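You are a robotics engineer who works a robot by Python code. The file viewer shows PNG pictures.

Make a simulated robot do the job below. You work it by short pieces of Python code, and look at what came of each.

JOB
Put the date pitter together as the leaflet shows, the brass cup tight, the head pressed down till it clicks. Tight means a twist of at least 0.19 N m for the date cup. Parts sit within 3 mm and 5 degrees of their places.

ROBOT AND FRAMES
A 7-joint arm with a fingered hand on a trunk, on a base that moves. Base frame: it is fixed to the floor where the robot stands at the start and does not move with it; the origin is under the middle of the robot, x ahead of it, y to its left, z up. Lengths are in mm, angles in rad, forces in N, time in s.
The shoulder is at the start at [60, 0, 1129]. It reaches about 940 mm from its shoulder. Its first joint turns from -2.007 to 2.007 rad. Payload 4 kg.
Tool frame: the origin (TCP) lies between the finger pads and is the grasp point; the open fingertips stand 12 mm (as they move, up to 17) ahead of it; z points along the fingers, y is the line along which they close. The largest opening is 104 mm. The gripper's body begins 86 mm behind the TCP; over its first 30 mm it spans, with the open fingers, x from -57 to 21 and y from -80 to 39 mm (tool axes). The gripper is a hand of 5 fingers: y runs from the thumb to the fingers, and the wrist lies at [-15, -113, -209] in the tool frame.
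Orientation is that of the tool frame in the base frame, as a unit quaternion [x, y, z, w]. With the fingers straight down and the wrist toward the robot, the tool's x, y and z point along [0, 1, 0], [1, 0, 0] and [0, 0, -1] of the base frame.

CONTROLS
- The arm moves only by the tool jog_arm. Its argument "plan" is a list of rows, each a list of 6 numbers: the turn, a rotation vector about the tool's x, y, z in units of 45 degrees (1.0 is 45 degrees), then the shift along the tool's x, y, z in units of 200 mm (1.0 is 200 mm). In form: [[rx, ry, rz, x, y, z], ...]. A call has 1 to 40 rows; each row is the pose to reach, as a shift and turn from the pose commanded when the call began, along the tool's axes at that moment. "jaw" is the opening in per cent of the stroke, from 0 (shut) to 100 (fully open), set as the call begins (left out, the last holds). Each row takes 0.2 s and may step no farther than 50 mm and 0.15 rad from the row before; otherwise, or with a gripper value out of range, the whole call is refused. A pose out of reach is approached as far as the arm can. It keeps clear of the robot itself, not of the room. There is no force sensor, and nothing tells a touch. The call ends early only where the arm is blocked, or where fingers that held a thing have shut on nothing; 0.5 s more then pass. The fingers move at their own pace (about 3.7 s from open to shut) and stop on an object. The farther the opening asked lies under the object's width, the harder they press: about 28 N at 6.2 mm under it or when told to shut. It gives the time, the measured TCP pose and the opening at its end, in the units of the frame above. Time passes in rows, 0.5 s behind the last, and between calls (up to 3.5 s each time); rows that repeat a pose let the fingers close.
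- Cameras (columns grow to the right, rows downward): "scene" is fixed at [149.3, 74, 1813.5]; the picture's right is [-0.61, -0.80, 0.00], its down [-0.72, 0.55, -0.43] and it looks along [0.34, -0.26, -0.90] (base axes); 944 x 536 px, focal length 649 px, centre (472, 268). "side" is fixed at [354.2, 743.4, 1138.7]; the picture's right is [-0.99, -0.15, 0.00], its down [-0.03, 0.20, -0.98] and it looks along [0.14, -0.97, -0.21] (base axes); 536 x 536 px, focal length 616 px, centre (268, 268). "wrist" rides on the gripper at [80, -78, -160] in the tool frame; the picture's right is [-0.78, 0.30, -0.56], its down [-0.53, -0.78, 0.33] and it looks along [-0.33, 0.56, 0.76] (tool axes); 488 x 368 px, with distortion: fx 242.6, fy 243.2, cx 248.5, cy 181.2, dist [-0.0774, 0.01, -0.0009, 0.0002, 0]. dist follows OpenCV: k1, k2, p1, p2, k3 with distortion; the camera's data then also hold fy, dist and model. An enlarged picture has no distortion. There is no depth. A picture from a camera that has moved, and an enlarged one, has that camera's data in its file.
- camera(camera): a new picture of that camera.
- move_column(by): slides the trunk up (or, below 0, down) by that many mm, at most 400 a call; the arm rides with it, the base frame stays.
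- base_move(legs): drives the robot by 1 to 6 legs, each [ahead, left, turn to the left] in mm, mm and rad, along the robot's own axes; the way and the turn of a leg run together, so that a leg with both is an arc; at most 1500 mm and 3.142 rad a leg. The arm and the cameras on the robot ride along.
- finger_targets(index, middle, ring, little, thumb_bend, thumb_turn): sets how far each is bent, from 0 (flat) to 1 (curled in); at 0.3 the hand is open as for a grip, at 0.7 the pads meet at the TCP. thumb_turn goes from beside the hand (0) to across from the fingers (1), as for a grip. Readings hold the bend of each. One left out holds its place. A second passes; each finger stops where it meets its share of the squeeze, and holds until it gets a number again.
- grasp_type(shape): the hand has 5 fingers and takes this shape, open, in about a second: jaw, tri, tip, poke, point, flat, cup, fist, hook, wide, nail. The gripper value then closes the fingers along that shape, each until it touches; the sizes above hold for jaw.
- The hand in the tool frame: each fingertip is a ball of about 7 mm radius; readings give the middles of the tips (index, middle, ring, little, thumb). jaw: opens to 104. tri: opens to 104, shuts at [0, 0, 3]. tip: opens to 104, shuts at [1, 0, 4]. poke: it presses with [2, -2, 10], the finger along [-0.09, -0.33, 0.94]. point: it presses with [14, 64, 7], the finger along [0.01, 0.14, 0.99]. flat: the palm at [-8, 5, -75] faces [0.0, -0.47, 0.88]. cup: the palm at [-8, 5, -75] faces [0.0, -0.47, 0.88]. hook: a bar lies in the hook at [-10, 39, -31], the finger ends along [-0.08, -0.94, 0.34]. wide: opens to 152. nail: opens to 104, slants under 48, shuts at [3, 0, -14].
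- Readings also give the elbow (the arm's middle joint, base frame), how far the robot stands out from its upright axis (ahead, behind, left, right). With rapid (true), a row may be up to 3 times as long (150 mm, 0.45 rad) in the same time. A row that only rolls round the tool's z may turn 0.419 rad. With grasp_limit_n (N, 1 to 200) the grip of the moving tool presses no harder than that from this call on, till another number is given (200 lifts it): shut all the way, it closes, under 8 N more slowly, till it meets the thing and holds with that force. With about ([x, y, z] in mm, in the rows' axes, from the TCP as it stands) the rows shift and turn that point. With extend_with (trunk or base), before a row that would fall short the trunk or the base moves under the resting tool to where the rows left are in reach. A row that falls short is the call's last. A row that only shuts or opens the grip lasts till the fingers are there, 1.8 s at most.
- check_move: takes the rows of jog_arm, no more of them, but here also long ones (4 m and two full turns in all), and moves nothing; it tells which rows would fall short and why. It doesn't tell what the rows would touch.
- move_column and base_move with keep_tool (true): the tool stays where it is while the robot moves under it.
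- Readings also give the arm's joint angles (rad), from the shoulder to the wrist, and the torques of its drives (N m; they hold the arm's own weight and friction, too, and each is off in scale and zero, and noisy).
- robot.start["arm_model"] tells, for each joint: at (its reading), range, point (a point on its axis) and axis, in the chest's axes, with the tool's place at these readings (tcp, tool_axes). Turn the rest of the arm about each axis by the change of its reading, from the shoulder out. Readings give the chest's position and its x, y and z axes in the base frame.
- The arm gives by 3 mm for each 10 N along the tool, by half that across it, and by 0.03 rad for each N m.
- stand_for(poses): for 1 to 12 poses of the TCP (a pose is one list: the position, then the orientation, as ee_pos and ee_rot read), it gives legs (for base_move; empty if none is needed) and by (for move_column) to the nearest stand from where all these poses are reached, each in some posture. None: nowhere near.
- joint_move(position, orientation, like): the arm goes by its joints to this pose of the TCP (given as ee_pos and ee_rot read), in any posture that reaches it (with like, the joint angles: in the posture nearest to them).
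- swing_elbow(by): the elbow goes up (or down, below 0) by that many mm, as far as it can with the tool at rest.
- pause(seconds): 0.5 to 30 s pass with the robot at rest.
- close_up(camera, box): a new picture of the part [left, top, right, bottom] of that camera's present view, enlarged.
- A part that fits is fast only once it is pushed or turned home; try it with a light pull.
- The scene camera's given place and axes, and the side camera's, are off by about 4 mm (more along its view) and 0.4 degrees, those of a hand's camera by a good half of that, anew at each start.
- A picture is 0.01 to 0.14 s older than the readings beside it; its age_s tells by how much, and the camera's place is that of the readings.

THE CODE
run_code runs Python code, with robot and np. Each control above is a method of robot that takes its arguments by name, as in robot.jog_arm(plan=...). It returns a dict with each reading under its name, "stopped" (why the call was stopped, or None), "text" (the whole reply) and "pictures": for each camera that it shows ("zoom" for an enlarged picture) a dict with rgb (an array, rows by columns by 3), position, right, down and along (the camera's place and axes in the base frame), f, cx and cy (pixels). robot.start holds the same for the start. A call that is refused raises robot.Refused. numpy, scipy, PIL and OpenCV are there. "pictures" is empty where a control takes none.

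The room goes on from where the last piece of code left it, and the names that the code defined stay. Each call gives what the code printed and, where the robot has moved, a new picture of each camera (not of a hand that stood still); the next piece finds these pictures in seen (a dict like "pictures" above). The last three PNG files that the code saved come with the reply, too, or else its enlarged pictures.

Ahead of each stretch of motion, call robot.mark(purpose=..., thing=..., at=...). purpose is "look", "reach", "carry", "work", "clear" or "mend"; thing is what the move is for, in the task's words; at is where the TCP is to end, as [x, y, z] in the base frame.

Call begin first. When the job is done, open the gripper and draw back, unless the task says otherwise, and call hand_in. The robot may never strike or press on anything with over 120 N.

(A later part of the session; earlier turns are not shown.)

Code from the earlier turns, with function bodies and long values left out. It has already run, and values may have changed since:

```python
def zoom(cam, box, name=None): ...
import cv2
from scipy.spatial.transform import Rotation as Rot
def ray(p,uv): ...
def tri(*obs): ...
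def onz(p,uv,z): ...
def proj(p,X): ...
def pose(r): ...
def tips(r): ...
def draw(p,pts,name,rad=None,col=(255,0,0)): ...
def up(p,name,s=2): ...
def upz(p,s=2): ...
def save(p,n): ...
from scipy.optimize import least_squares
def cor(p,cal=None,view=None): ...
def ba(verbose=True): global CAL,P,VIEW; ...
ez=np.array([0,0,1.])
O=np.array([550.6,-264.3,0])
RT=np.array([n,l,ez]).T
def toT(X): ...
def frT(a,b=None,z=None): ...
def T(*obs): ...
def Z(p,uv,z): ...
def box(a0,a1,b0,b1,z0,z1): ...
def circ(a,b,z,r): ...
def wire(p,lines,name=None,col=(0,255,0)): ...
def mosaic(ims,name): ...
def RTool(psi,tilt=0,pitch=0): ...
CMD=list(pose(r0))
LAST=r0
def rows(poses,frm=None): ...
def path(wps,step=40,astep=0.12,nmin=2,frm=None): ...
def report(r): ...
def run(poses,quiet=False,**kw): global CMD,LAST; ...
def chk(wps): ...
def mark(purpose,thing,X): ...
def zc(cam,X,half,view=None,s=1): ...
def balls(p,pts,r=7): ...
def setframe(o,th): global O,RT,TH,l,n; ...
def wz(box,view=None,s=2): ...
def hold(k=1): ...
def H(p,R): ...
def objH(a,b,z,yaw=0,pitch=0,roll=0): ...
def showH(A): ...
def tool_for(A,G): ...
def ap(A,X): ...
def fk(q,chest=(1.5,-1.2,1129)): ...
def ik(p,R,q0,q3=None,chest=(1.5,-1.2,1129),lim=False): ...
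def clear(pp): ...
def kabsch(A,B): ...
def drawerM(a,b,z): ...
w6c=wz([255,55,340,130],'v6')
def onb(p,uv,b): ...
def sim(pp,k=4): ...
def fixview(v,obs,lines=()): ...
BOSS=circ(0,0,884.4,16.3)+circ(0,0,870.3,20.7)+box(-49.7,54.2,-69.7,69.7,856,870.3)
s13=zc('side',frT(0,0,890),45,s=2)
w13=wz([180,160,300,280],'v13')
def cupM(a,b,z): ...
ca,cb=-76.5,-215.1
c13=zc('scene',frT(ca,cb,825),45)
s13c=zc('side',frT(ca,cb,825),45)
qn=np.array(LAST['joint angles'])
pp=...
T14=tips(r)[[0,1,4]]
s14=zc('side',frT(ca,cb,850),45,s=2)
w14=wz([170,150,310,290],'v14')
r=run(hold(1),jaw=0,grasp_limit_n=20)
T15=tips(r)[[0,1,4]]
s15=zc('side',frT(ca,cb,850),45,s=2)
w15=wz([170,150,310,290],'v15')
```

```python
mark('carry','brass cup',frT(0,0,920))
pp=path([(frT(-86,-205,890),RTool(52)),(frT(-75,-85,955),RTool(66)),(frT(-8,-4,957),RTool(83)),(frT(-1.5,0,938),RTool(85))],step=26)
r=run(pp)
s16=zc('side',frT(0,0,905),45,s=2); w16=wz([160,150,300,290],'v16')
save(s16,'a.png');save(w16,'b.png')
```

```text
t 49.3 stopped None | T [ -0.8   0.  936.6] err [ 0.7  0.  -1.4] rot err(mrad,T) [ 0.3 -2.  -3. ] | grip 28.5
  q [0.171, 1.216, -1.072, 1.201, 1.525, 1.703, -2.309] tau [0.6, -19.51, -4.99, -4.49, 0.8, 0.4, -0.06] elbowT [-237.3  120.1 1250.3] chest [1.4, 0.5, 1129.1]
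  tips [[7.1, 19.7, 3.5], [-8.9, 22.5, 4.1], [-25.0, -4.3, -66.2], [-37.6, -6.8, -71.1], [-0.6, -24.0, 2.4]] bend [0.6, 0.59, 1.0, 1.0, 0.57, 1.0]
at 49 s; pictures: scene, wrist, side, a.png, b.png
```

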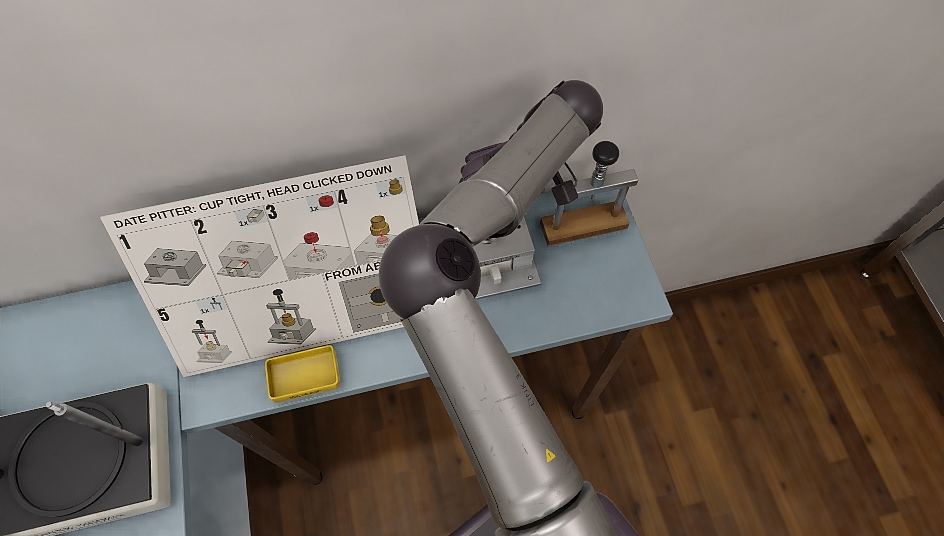

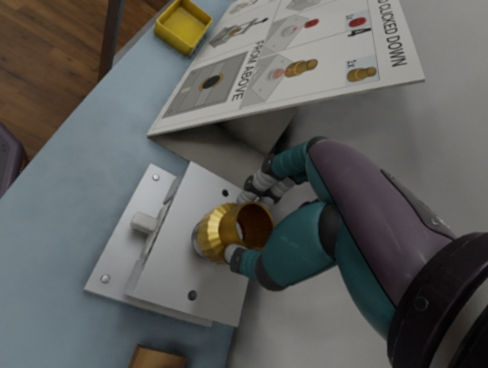

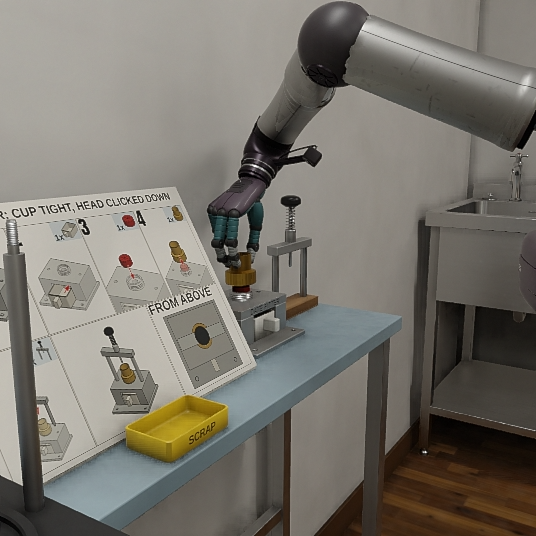

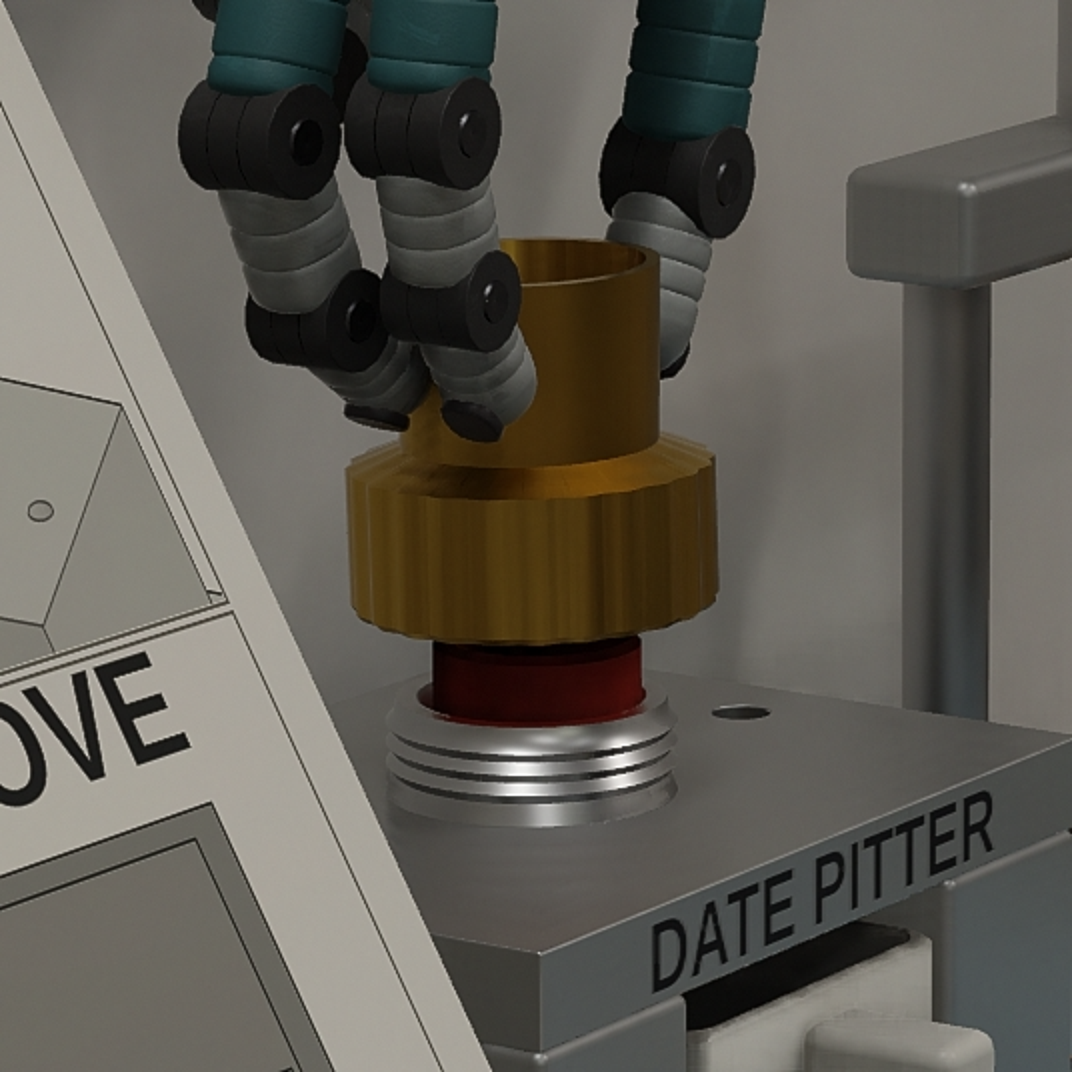

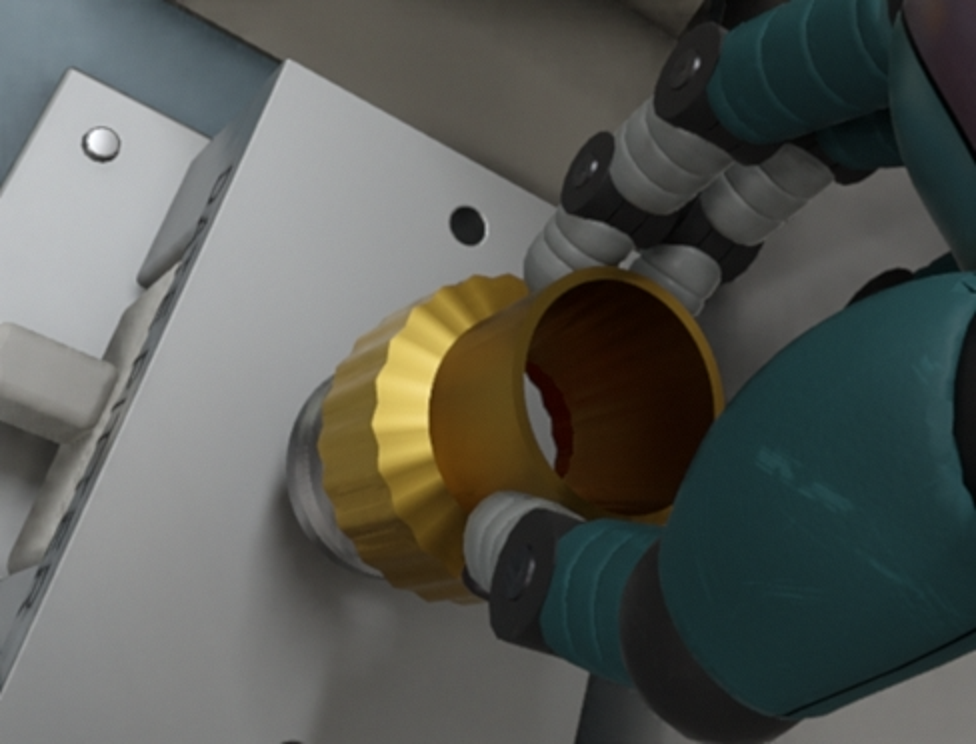

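```python
fixview('v16',[(w16,(468,226),P['hole L']),(w16,(285,60),P['base top front L']),(w16,(102,143),P['screw L'])])
tt=np.linspace(0,2*np.pi,721)
def cupH(x): return objH(x[0],x[1],x[2],0,x[3],x[4])
def ring(A,r,h): return ap(A,np.c_[r*np.cos(tt),r*np.sin(tt),h+0*tt])
def segd(uv,pt):
    a=uv[:-1];d=uv[1:]-a;t=np.clip(((pt-a)*d).sum(1)/(d*d).sum(1),0,1);e=pt-a-d*t[:,None];i=np.argmin((e*e).sum(1))
    return np.linalg.norm(e[i])*np.sign(d[i,0]*e[i,1]-d[i,1]*e[i,0])
def fitcup(picks,x0):
    def res(x):
        A=cupH(x);out=[]
        for p,r_,h,pts in picks:
            q=cor(p);uv=proj(q,ring(A,r_,h));s=np.linalg.norm(A[:3,3]-q['position'])/q['f']
            out+=[segd(uv,np.array(pt,float))*s for pt in pts]
        return out
    s=least_squares(res,x0,loss='soft_l1',f_scale=.3,diff_step=None);print('cup',s.x.round(2).tolist(),'rms',np.sqrt(np.mean(s.fun**2)).round(2));return s.x
def cupW(x): A=cupH(x);return [ring(A,r_,h)[::10] for r_,h in((26,.8),(26,20.5),(19,24),(19.3,49.2),(17.2,49.2))]
x16=fitcup([(s16,19.3,49.2,[(659,256),(560,239),(570,286),(620,277)]),(s16,19,24,[(658,441),(560,465),(400,442)]),(s16,26,20.5,[(346,468),(716,460),(530,499)]),(s16,26,.8,[(351,608),(719,594)]),
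(w16,19.3,49.2,[(608,267),(690,312),(722,390),(513,385),(535,305),(620,521)]),(w16,17.2,49.2,[(524,385),(608,279),(712,390),(560,480)]),(w16,19,24,[(431,410),(460,337),(450,490)]),(w16,26,20.5,[(376,410),(410,312),(405,525),(470,277)]),(w16,26,.8,[(319,440),(350,355),(345,535),(420,598)])],[0,0,897,0,0])
mosaic([wire(s16,cupW(x16)+BOSS)[200:850,300:780],wire(w16,cupW(x16)+BOSS)[150:700,230:800]],'a.png')
```

```text
v16 [0.04, -0.15, 0.11] [-0.7 -0.4 -1. ] [-0.   0.2  0.2 -0.1 -0.2 -0.1]
cup [-0.03, -0.63, 898.24, 1.18, -1.18] rms 0.51
at 49 s; pictures: a.png
```

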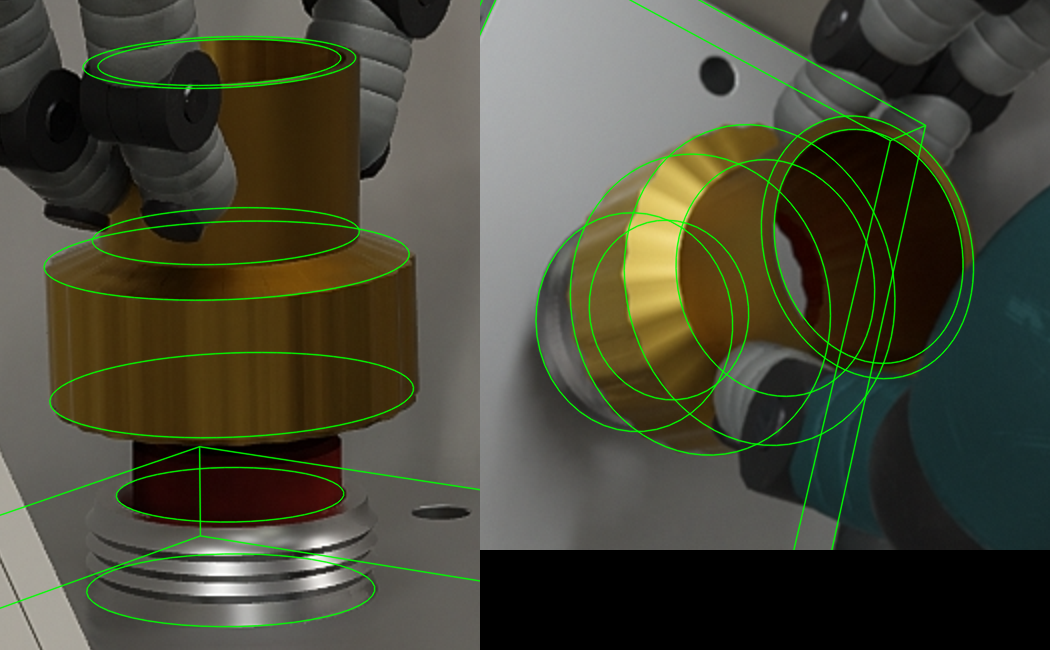

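```python
Gc=np.linalg.inv(H(*CMD))@objH(-0.3,-0.6,897.9,0,0.9,-0.8)
print(Gc[:3,3])
r=run(path([tool_for(objH(0,0,891),Gc),tool_for(objH(0,0,880),Gc)],step=3.5))
s17=zc('side',frT(0,0,905),45,s=2); w17=wz([160,150,300,290],'v17')
mosaic([wire(s17,cupW([0,0,880,0,0]))[300:900,300:780],w17['rgb'][150:700,230:800]],'a.png')
```

```text
[-1.2 -0.5 40.1]
t 50.8 stopped None | T [ -2.    0.1 924.3] err [-0.1  0.1  4.2] rot err(mrad,T) [-0.1  5.8 -4.8] | grip 28.4
  q [0.18, 1.23, -1.049, 1.213, 1.539, 1.686, -2.337] tau [1.48, -16.44, -3.56, -3.38, 0.28, -0.28, -0.14] elbowT [-234.8  120.  1246.4] chest [1.0, 0.8, 1129.2]
  tips [[7.1, 19.7, 3.5], [-8.9, 22.5, 4.1], [-25.0, -4.3, -66.2], [-37.6, -6.8, -71.1], [-0.6, -24.0, 2.4]] bend [0.6, 0.59, 1.0, 1.0, 0.57, 1.0]
at 51 s; pictures: scene, wrist, side, a.png
```

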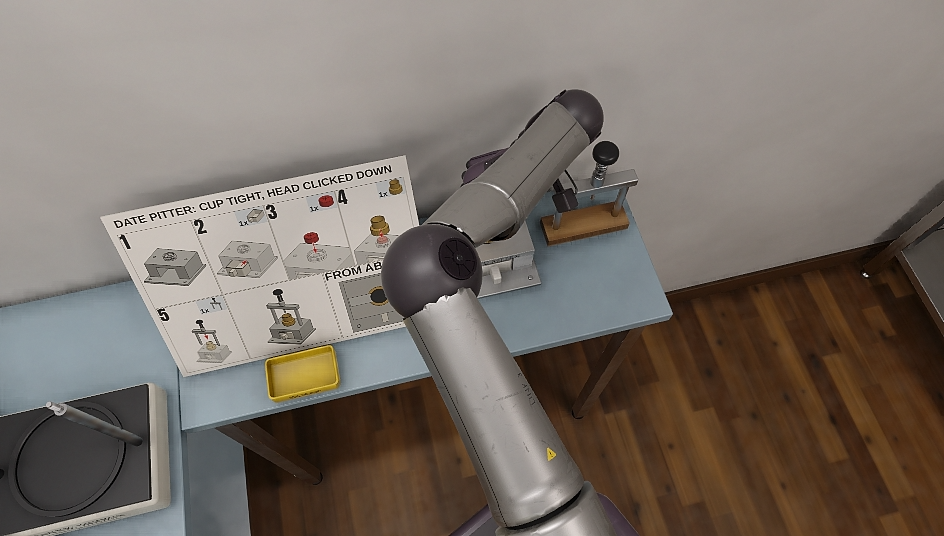

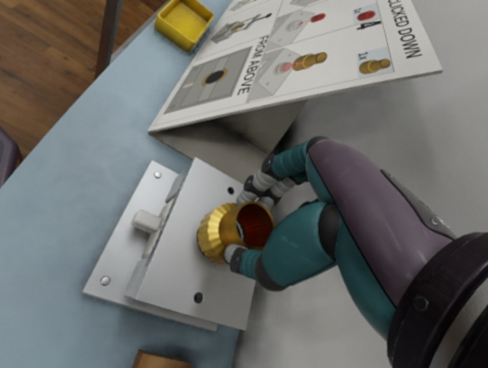

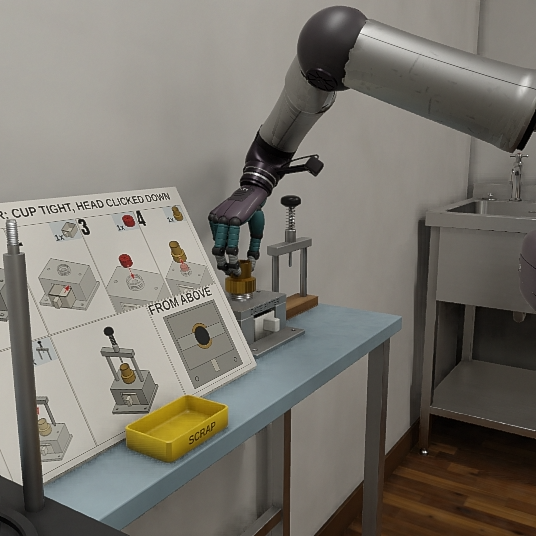

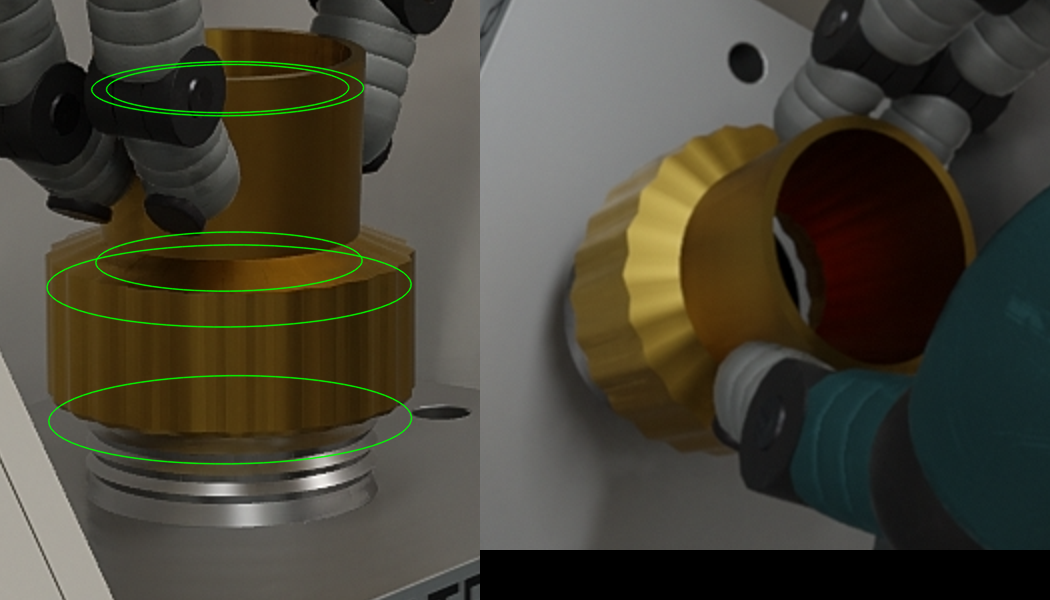

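```python
save(w17,'a.png')
lf=zoom('side',[85,320,185,420]);save(upz(lf),'b.png')
```

```text
at 51 s; pictures: a.png, b.png
```

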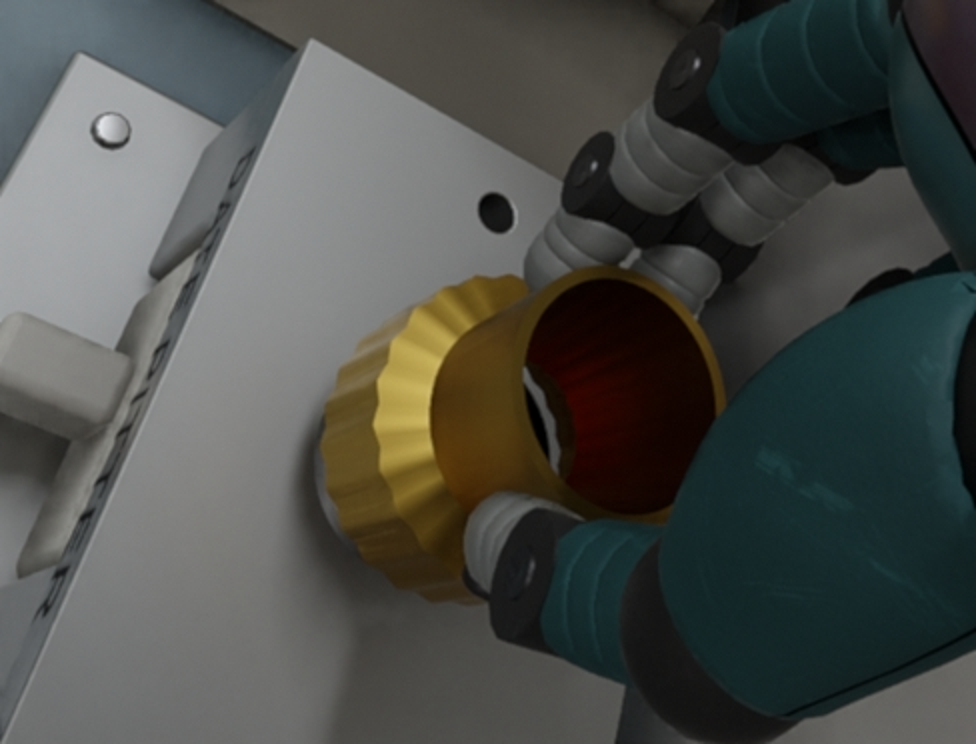

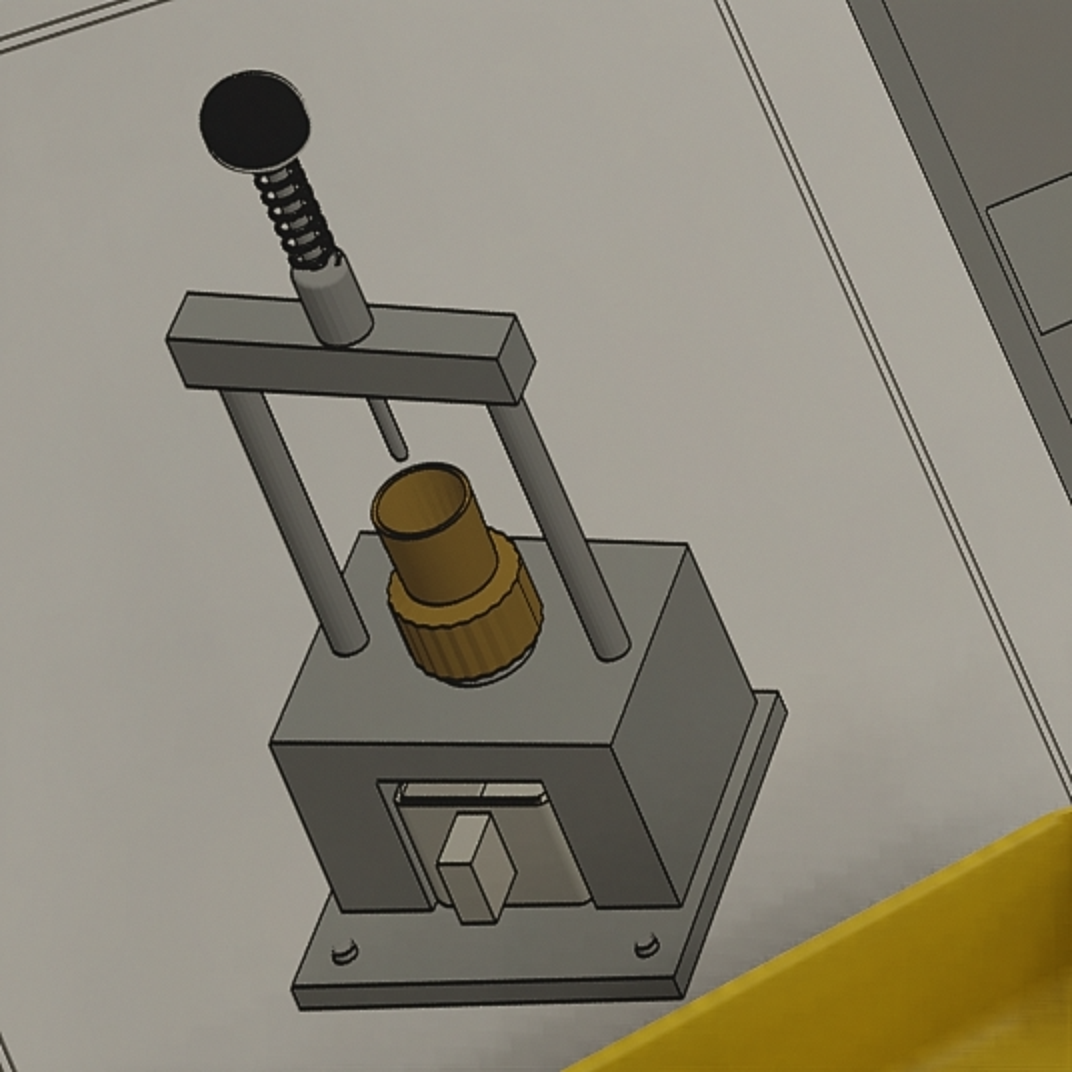

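```python
Xs=np.array([(-49.7,69.7,870.3),(-49.7,-69.7,870.3),(54.2,-69.7,870.3),(54.2,69.7,870.3),(-49.7,69.7,809.4),(-49.7,-69.7,809.4),(54.2,-69.7,809.4),(-84.5,77.5,809.4),(-84.5,-77.5,809.4)])
us=np.array([(270,744),(610,745),(688,545),(360,532),(342,912),(681,906),(756,700),(291,989),(675,977)],float)
ub=np.array([(167,339),(498,358),(515,314),(187,292),(422,501),(255,121),(402,456),(186,387),(517,404)],float)
def res(x):
    Pm=np.r_[x[:11],1].reshape(3,4);zb_,zc_,th=x[11:]
    X=np.vstack([Xs,[(-11.7,67.6,zb_),(-11.7,-67.6,zb_),(11.7,-67.6,zb_),(11.7,67.6,zb_),(0,0,zc_),(0,0,zb_+79.3),(0,0,zb_-49.1),(-11.7,67.6,zb_-th),(-11.7,-67.6,zb_-th)]])-[0,0,870]
    h=np.c_[X,np.ones(len(X))]@Pm.T;return (h[:,:2]/h[:,2:]-np.vstack([us,ub])).ravel()
A0=np.linalg.lstsq(np.c_[Xs-[0,0,870],np.ones(9)],us,rcond=None)[0].T
s=least_squares(res,np.r_[A0.ravel(),0,0,0,990,925,16],x_scale='jac');print(s.x[11:],np.abs(s.fun).max())
fixview('v17',[(w17,(497,213),P['hole L']),(w17,(310,38),P['base top front L']),(w17,(112,129),P['screw L'])])
x17=fitcup([(s17,19.3,49.2,[(665,352),(560,331),(570,378)]),(s17,18.6,24,[(661,535),(560,560),(403,535)]),(s17,26.4,20.5,[(346,556),(716,554),(530,594)]),(s17,26.4,.8,[(348,695),(716,692)]),
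(w17,19.3,49.2,[(608,266),(690,311),(722,390),(513,385),(535,304),(620,521)]),(w17,17.2,49.2,[(524,385),(608,278),(712,390),(560,479)]),(w17,18.6,24,[(432,410),(461,337),(451,490)]),(w17,26.2,20.5,[(378,410),(412,312),(407,525),(472,277)]),(w17,26.2,.8,[(322,440),(353,355),(348,535),(423,598)])],[0,0,885,0,0])
```

```text
[991.3 924.7  17.8] 1.2598510896207245
v17 [0.04, 0.03, 0.06] [ 0.3 -0.2  0.2] [-0.   0.   0.1  0.1 -0.  -0.1]
cup [-0.08, 0.0, 884.97, -0.05, -0.09] rms 0.35
at 51 s; pictures: none, as the robot has not moved
```

```python
def turn(deg,dz=0,astep=0.13,frm=None):
    p0,R0=frm or CMD; N=max(2,int(np.ceil(abs(np.radians(deg))/astep/0.85)))
    t=np.arange(1,N+1)/N;e=.15;u=np.where(t<e,t*t/(2*e),np.where(t>1-e,1-e-(1-t)**2/(2*e),t-e/2))/(1-e)
    out=[]
    for x in u:
        Rz=Rot.from_rotvec(ez*np.radians(deg)*x).as_matrix(); out.append((O+Rz@(p0-O)+ez*dz*x,Rz@R0))
    return out
VN=[17]
def look(zb_,name='a.png',prev=None):
    VN[0]+=1
    s=zc('side',frT(0,0,905),45,s=2); w=wz([160,150,300,290],'v%d'%VN[0])
    ims=[wire(s,cupW([0,0,zb_,0,0])[1::2])[300:900,300:780],w['rgb'][150:700,230:800]]
    if prev is not None: ims.append(prev['rgb'][150:700,230:800])
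    mosaic(ims,name); return s,w
pp=turn(-120,0.5)
txt=robot.check_move(plan=rows(pp))['text'];print(len(pp),txt)
mark('work','brass cup',pp[-1][0])
r=run(pp)
s18,w18=look(884,prev=w17)
```

```text
19 every row is in reach
fingertips at the last pose, as now bent (base frame): [[569.0, -274.0, 917.0], [555.0, -285.0, 917.0], [528.0, -269.0, 987.0], [517.0, -274.0, 992.0], [539.0, -241.0, 917.0]]
t 55.0 stopped None | T [  2.1   0.2 924.4] err [ 1.1 -1.4  3.8] rot err(mrad,T) [ 1.3 -3.8  0.2] | grip 28.4
  q [-0.436, 1.223, -1.265, 1.744, 1.445, 0.576, -0.3] tau [-0.99, -13.79, -5.61, -3.17, 0.07, -0.18, 0.06] elbowT [-339.1  290.7 1250.1] chest [1.6, 0.8, 1129.2]
  tips [[9.2, 20.3, 3.4], [-8.9, 22.5, 4.1], [-25.0, -4.3, -66.2], [-37.6, -6.8, -71.1], [-0.6, -24.0, 2.4]] bend [0.6, 0.58, 1.0, 1.0, 0.57, 1.0]
at 55 s; pictures: scene, wrist, side, a.png
```

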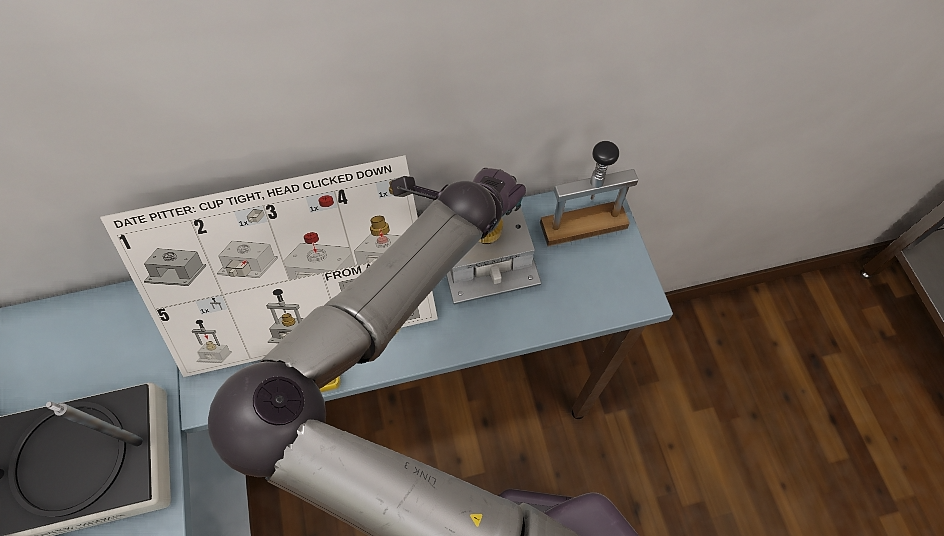

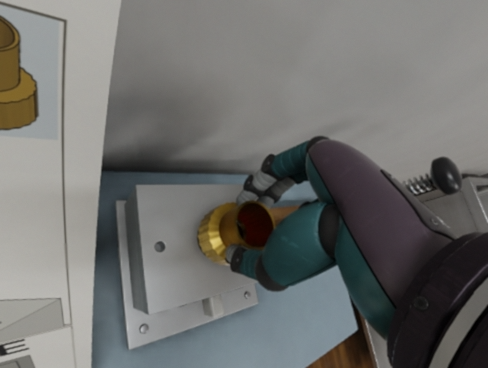

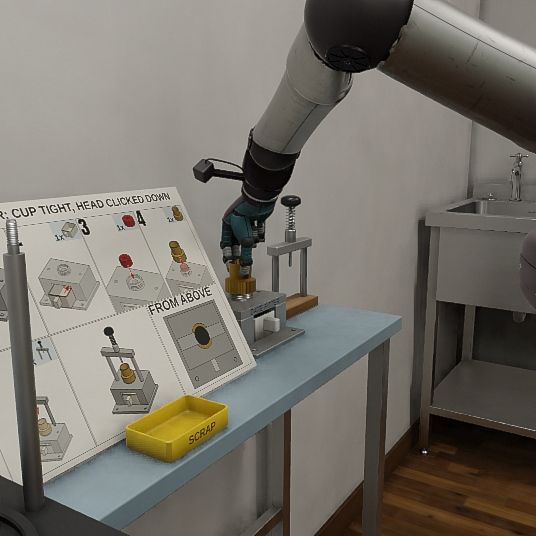

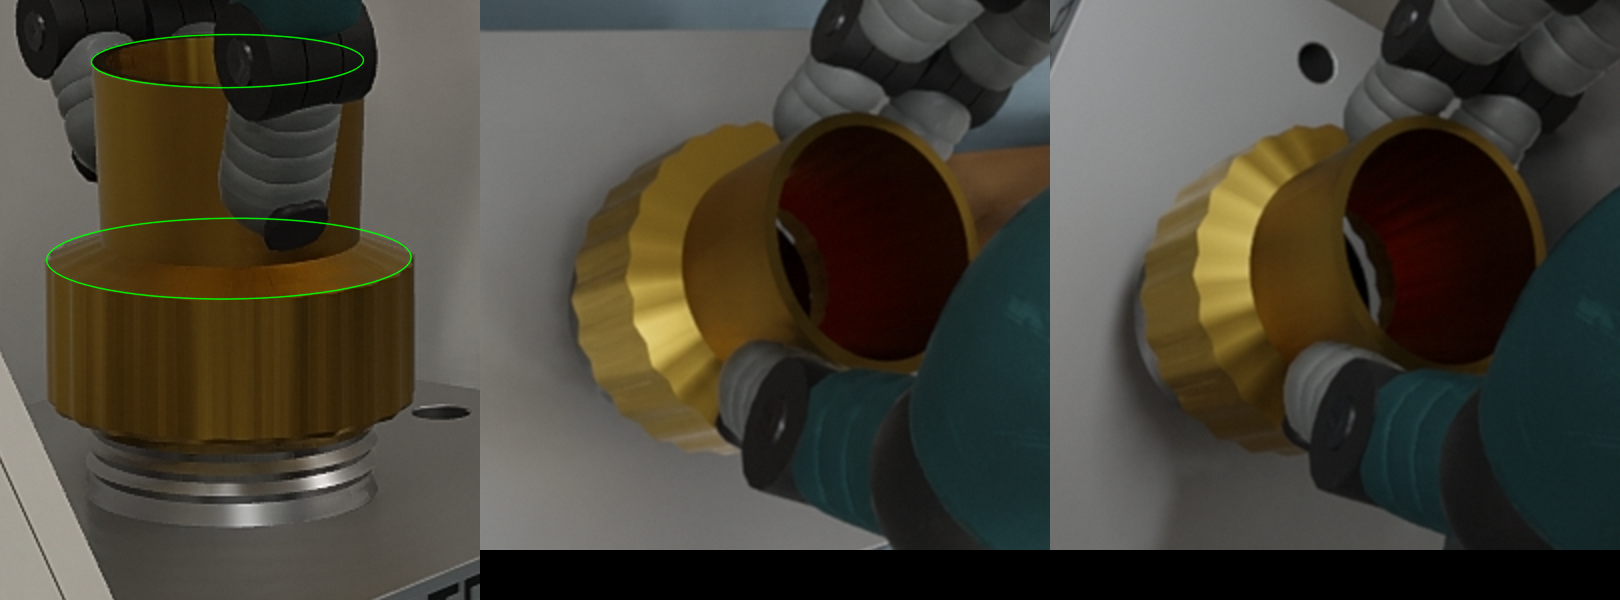

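```python
def rewind(zt,psi=100):
    p0,R0=CMD; y=R0[:,1]@RT; ps0=np.degrees(np.arctan2(y[1],y[0]))
    a=path([(frT(0,0,zt),RTool(ps0))],nmin=3)
    return a+turn(psi-ps0,0,0.17,frm=a[-1])
def cupz(s):
    # height of the ring's lower front edge against the first stroke's picture
    g=lambda p: p['rgb'][:,470:600].astype(float)
    prof=lambda p:(lambda a:(a[...,0]-a[...,2]).mean(1))(g(p))
    return prof(s)
mark('reach','brass cup',frT(0,0,924))
pp=rewind(924); a,b=pp[:3],pp[3:]
print(robot.check_move(plan=rows(pp))['text'])
r=run(a,jaw=48,quiet=True)
r=run(b)
s19,w19=look(884)
```

```text
every row is in reach
fingertips at the last pose, as now bent (base frame): [[546.0, -241.0, 920.0], [564.0, -243.0, 920.0], [573.0, -272.0, 990.0], [584.0, -277.0, 995.0], [544.0, -286.0, 921.0]]
t 61.4 stopped None | T [ -0.2   1.4 923.4] err [-0.2  1.4 -0.6] rot err(mrad,T) [-3.8 -1.2 -1.8] | grip 50.2
  q [0.237, 1.251, -0.986, 1.047, 1.391, 1.763, -2.447] tau [0.36, -20.54, -3.8, -4.47, 0.59, 0.37, -0.01] elbowT [-226.9  103.3 1239.2] chest [1.9, -0.3, 1129.2]
  tips [[9.0, 31.5, 4.9], [-8.7, 31.4, 3.9], [-24.9, -7.5, -55.0], [-36.1, -8.3, -62.2], [0.4, -32.4, 3.3]] bend [0.51, 0.51, 0.95, 0.96, 0.5, 1.0]
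at 61 s; pictures: scene, wrist, side, a.png
```

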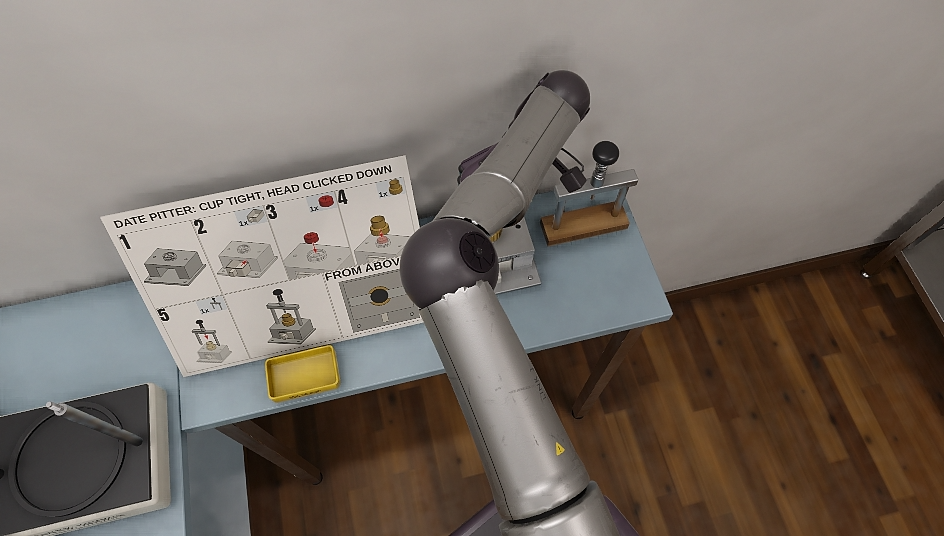

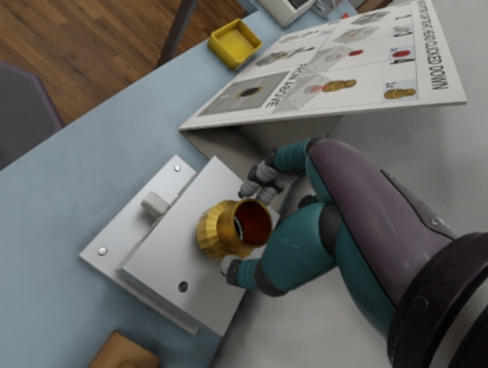

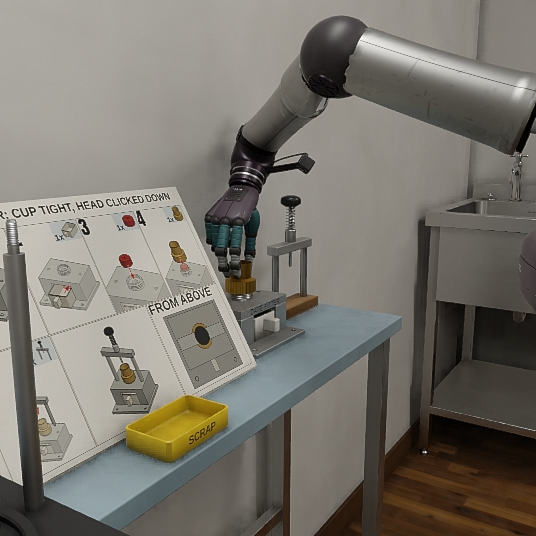

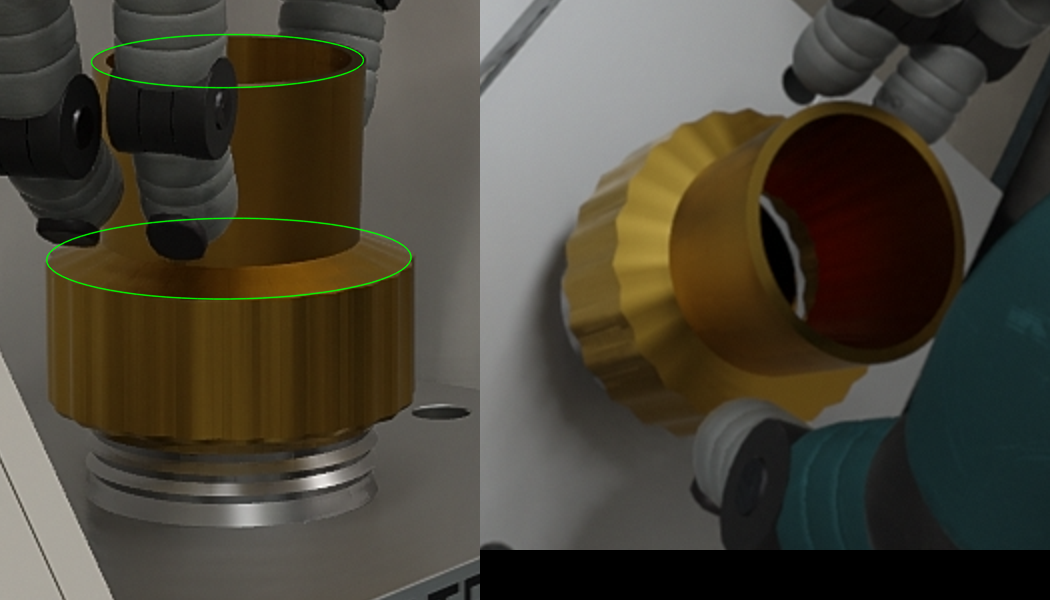

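```python
def stroke(deg=135,dz=-2.5,lim=20):
    pp=turn(-deg,dz,0.17)
    mark('work','brass cup',pp[-1][0])
    r=run(hold(1),jaw=0,grasp_limit_n=lim,quiet=True)
    print('gripped',r['grip_width'],r['fingertips'][:2],r['fingertips'][4],r['joint torques'])
    w=wz([160,150,300,290])
    r=run(pp); return w
wp=stroke()
s20,w20=look(882.9,prev=wp)
```

```text
gripped 28.3 [[8.9, 20.2, 3.6], [-8.4, 20.9, 2.7]] [-0.7, -23.9, 2.8] [0.74, -20.97, -4.06, -4.83, 0.49, 0.47, 0.01]
t 66.8 stopped None | T [ -0.2  -0.3 922.8] err [-0.2 -0.3  1.3] rot err(mrad,T) [-0.6 -5.6 -1.9] | grip 28.0
  q [-0.412, 1.187, -1.232, 1.745, 1.431, 0.56, -0.312] tau [-1.27, -15.21, -6.79, -5.14, 0.48, -0.73, 0.15] elbowT [-334.2  283.7 1262. ] chest [2.1, 0.3, 1129.8]
  tips [[8.9, 20.2, 3.6], [-9.7, 21.2, 3.8], [-24.4, -5.0, -65.4], [-36.9, -5.3, -69.8], [-0.7, -23.9, 2.8]] bend [0.59, 0.6, 1.0, 1.0, 0.57, 1.0]
at 67 s; pictures: scene, wrist, side, a.png
```

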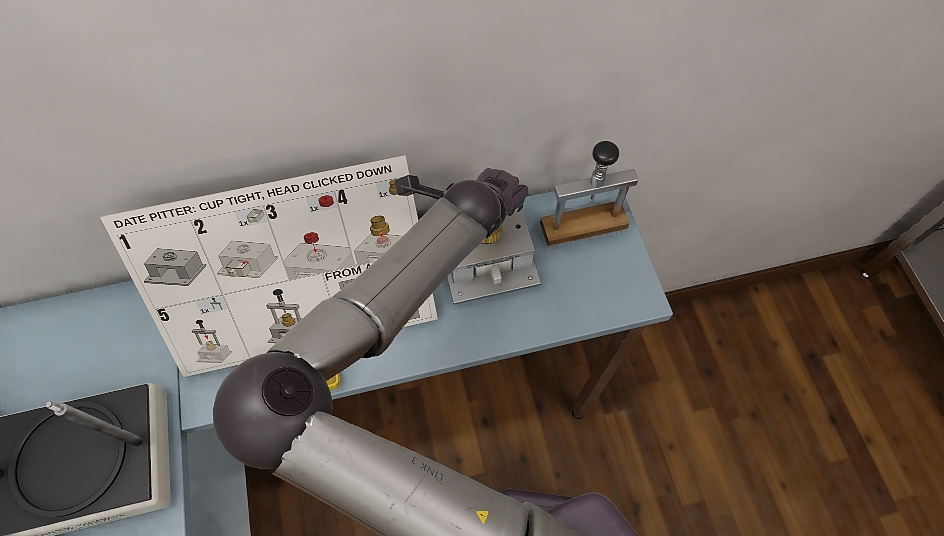

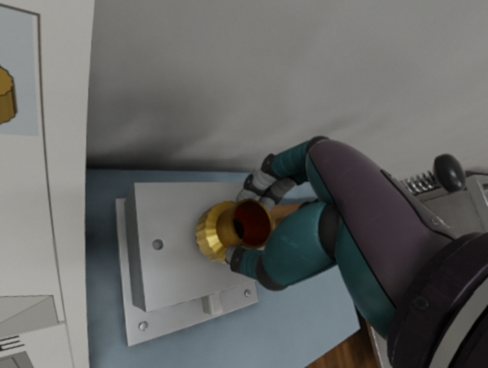

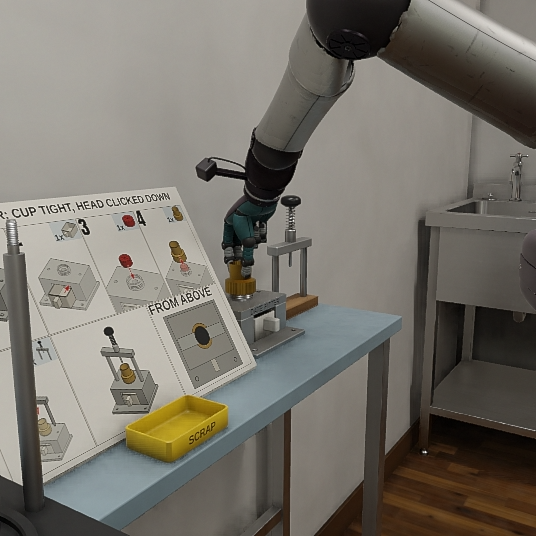

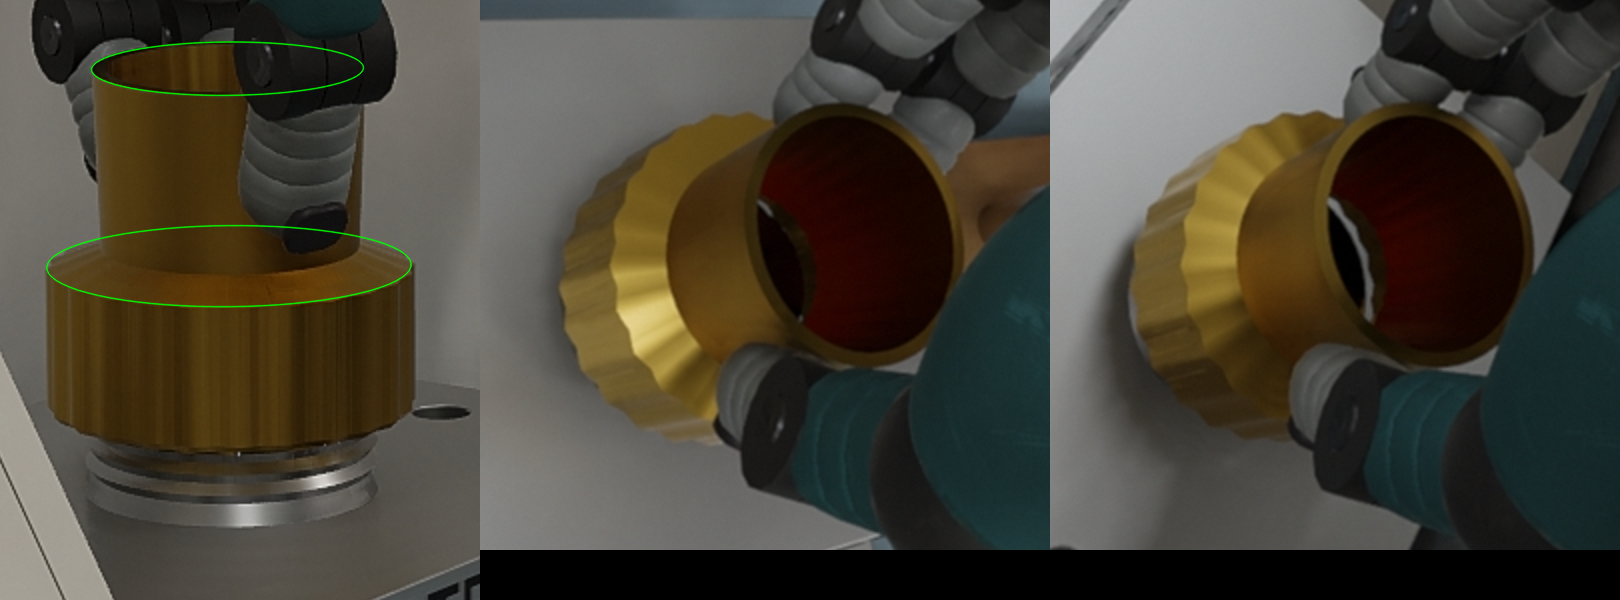

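```python
def height(s,ref=s20,zref=882.9):
    f=lambda p:np.gradient(cv2.GaussianBlur(p['rgb'][:,:,0].astype(np.float32),(0,0),1.5),axis=0)
    a,b=f(ref),f(s); sh=np.arange(-20,75)
    sc=np.array([(a[555:620,420:530]*b[555+k:620+k,420:530]).sum()+(a[380:405,420:520]*b[380+k:405+k,420:520]).sum() for k in sh])
    i=np.argmax(sc); d=sh[i]+0.5*(sc[i-1]-sc[i+1])/(sc[i-1]-2*sc[i]+sc[i+1])
    q=cor(s); k=proj(q,frT(-10,15,905))[1]-proj(q,frT(-10,15,906))[1]
    return zref-d/k
print(height(s18),height(s20))
ZC=882.9
def cycle(deg=135,lim=20):
    global ZC
    mark('reach','brass cup',frT(0,0,ZC+40))
    pp=rewind(ZC+40)
    r=run(pp[:3]+[pp[2]]+pp[3:],jaw=48,quiet=True)
    if r['stopped']: return False
    wp=stroke(deg,-deg/120-1.2,lim)
    s,w=look(ZC-deg/120,prev=wp); z=height(s); ok=abs(ZC-deg/120-z)<0.25 and not LAST['stopped']
    print('cup bottom',round(z,2),'drop',round(ZC-z,2)); ZC=z; return ok
for i in range(3):
    if not cycle(): break
```

```text
884.0272869224676 882.9002898625317
gripped 28.1 [[8.8, 20.6, 4.1], [-8.7, 20.4, 4.0]] [-0.1, -22.4, 2.2] [1.09, -21.23, -4.73, -4.36, 0.44, 0.43, 0.01]
t 77.6 stopped None | T [ -1.1  -1.2 921.5] err [-1.1 -1.2  0.9] rot err(mrad,T) [-1.8 -4.1 -6.2] | grip 27.3
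  q [-0.412, 1.18, -1.223, 1.745, 1.41, 0.548, -0.293] tau [-1.66, -15.06, -6.01, -4.32, 0.36, -0.27, 0.09] elbowT [-333.   280.8 1261.9] chest [1.9, -0.2, 1129.8]
  tips [[10.0, 21.1, 5.1], [-8.0, 20.5, 3.7], [-26.1, -4.3, -66.7], [-37.0, -4.3, -70.1], [-0.1, -22.4, 2.2]] bend [0.59, 0.59, 1.0, 1.0, 0.58, 1.0]
cup bottom 881.78 drop 1.12
gripped 29.7 [[9.1, 22.5, 3.8], [-9.1, 21.8, 2.6]] [0.3, -22.3, 4.0] [0.76, -20.07, -3.8, -5.8, 0.71, 0.5, 0.01]
t 88.4 stopped None | T [ -0.8   1.3 920.3] err [-0.8  1.3  0.8] rot err(mrad,T) [-4.4 -1.   0.1] | grip 28.9
  q [-0.4, 1.152, -1.19, 1.744, 1.381, 0.518, -0.293] tau [-0.1, -13.63, -6.39, -3.06, -0.1, -0.41, -0.01] elbowT [-337.1  277.1 1271.9] chest [2.1, -0.1, 1130.6]
  tips [[9.1, 22.5, 3.8], [-9.6, 21.3, 3.4], [-25.3, -4.6, -65.6], [-36.7, -5.4, -70.8], [0.7, -23.6, 3.1]] bend [0.59, 0.59, 1.0, 1.0, 0.57, 1.0]
cup bottom 880.66 drop 1.13
gripped 30.4 [[9.2, 21.2, 4.3], [-9.3, 22.2, 2.9]] [0.6, -24.3, 3.0] [1.47, -21.27, -3.8, -5.2, 0.39, 0.46, 0.02]
t 99.3 stopped None | T [  1.1   1.1 919.5] err [1.1 1.1 1.2] rot err(mrad,T) [-0.6 -5.6 -4.3] | grip 28.8
  q [-0.387, 1.133, -1.164, 1.744, 1.36, 0.492, -0.283] tau [-0.76, -13.77, -5.07, -4.28, 0.22, -0.49, 0.08] elbowT [-332.8  271.7 1277.9] chest [2.6, 0.9, 1129.6]
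  tips [[9.2, 21.2, 4.3], [-8.9, 21.6, 4.2], [-24.3, -3.5, -66.3], [-36.5, -4.8, -71.3], [-1.3, -23.7, 2.0]] bend [0.59, 0.59, 1.0, 1.0, 0.58, 1.0]
cup bottom 879.54 drop 1.12
at 99 s; pictures: scene, wrist, side, a.png
```

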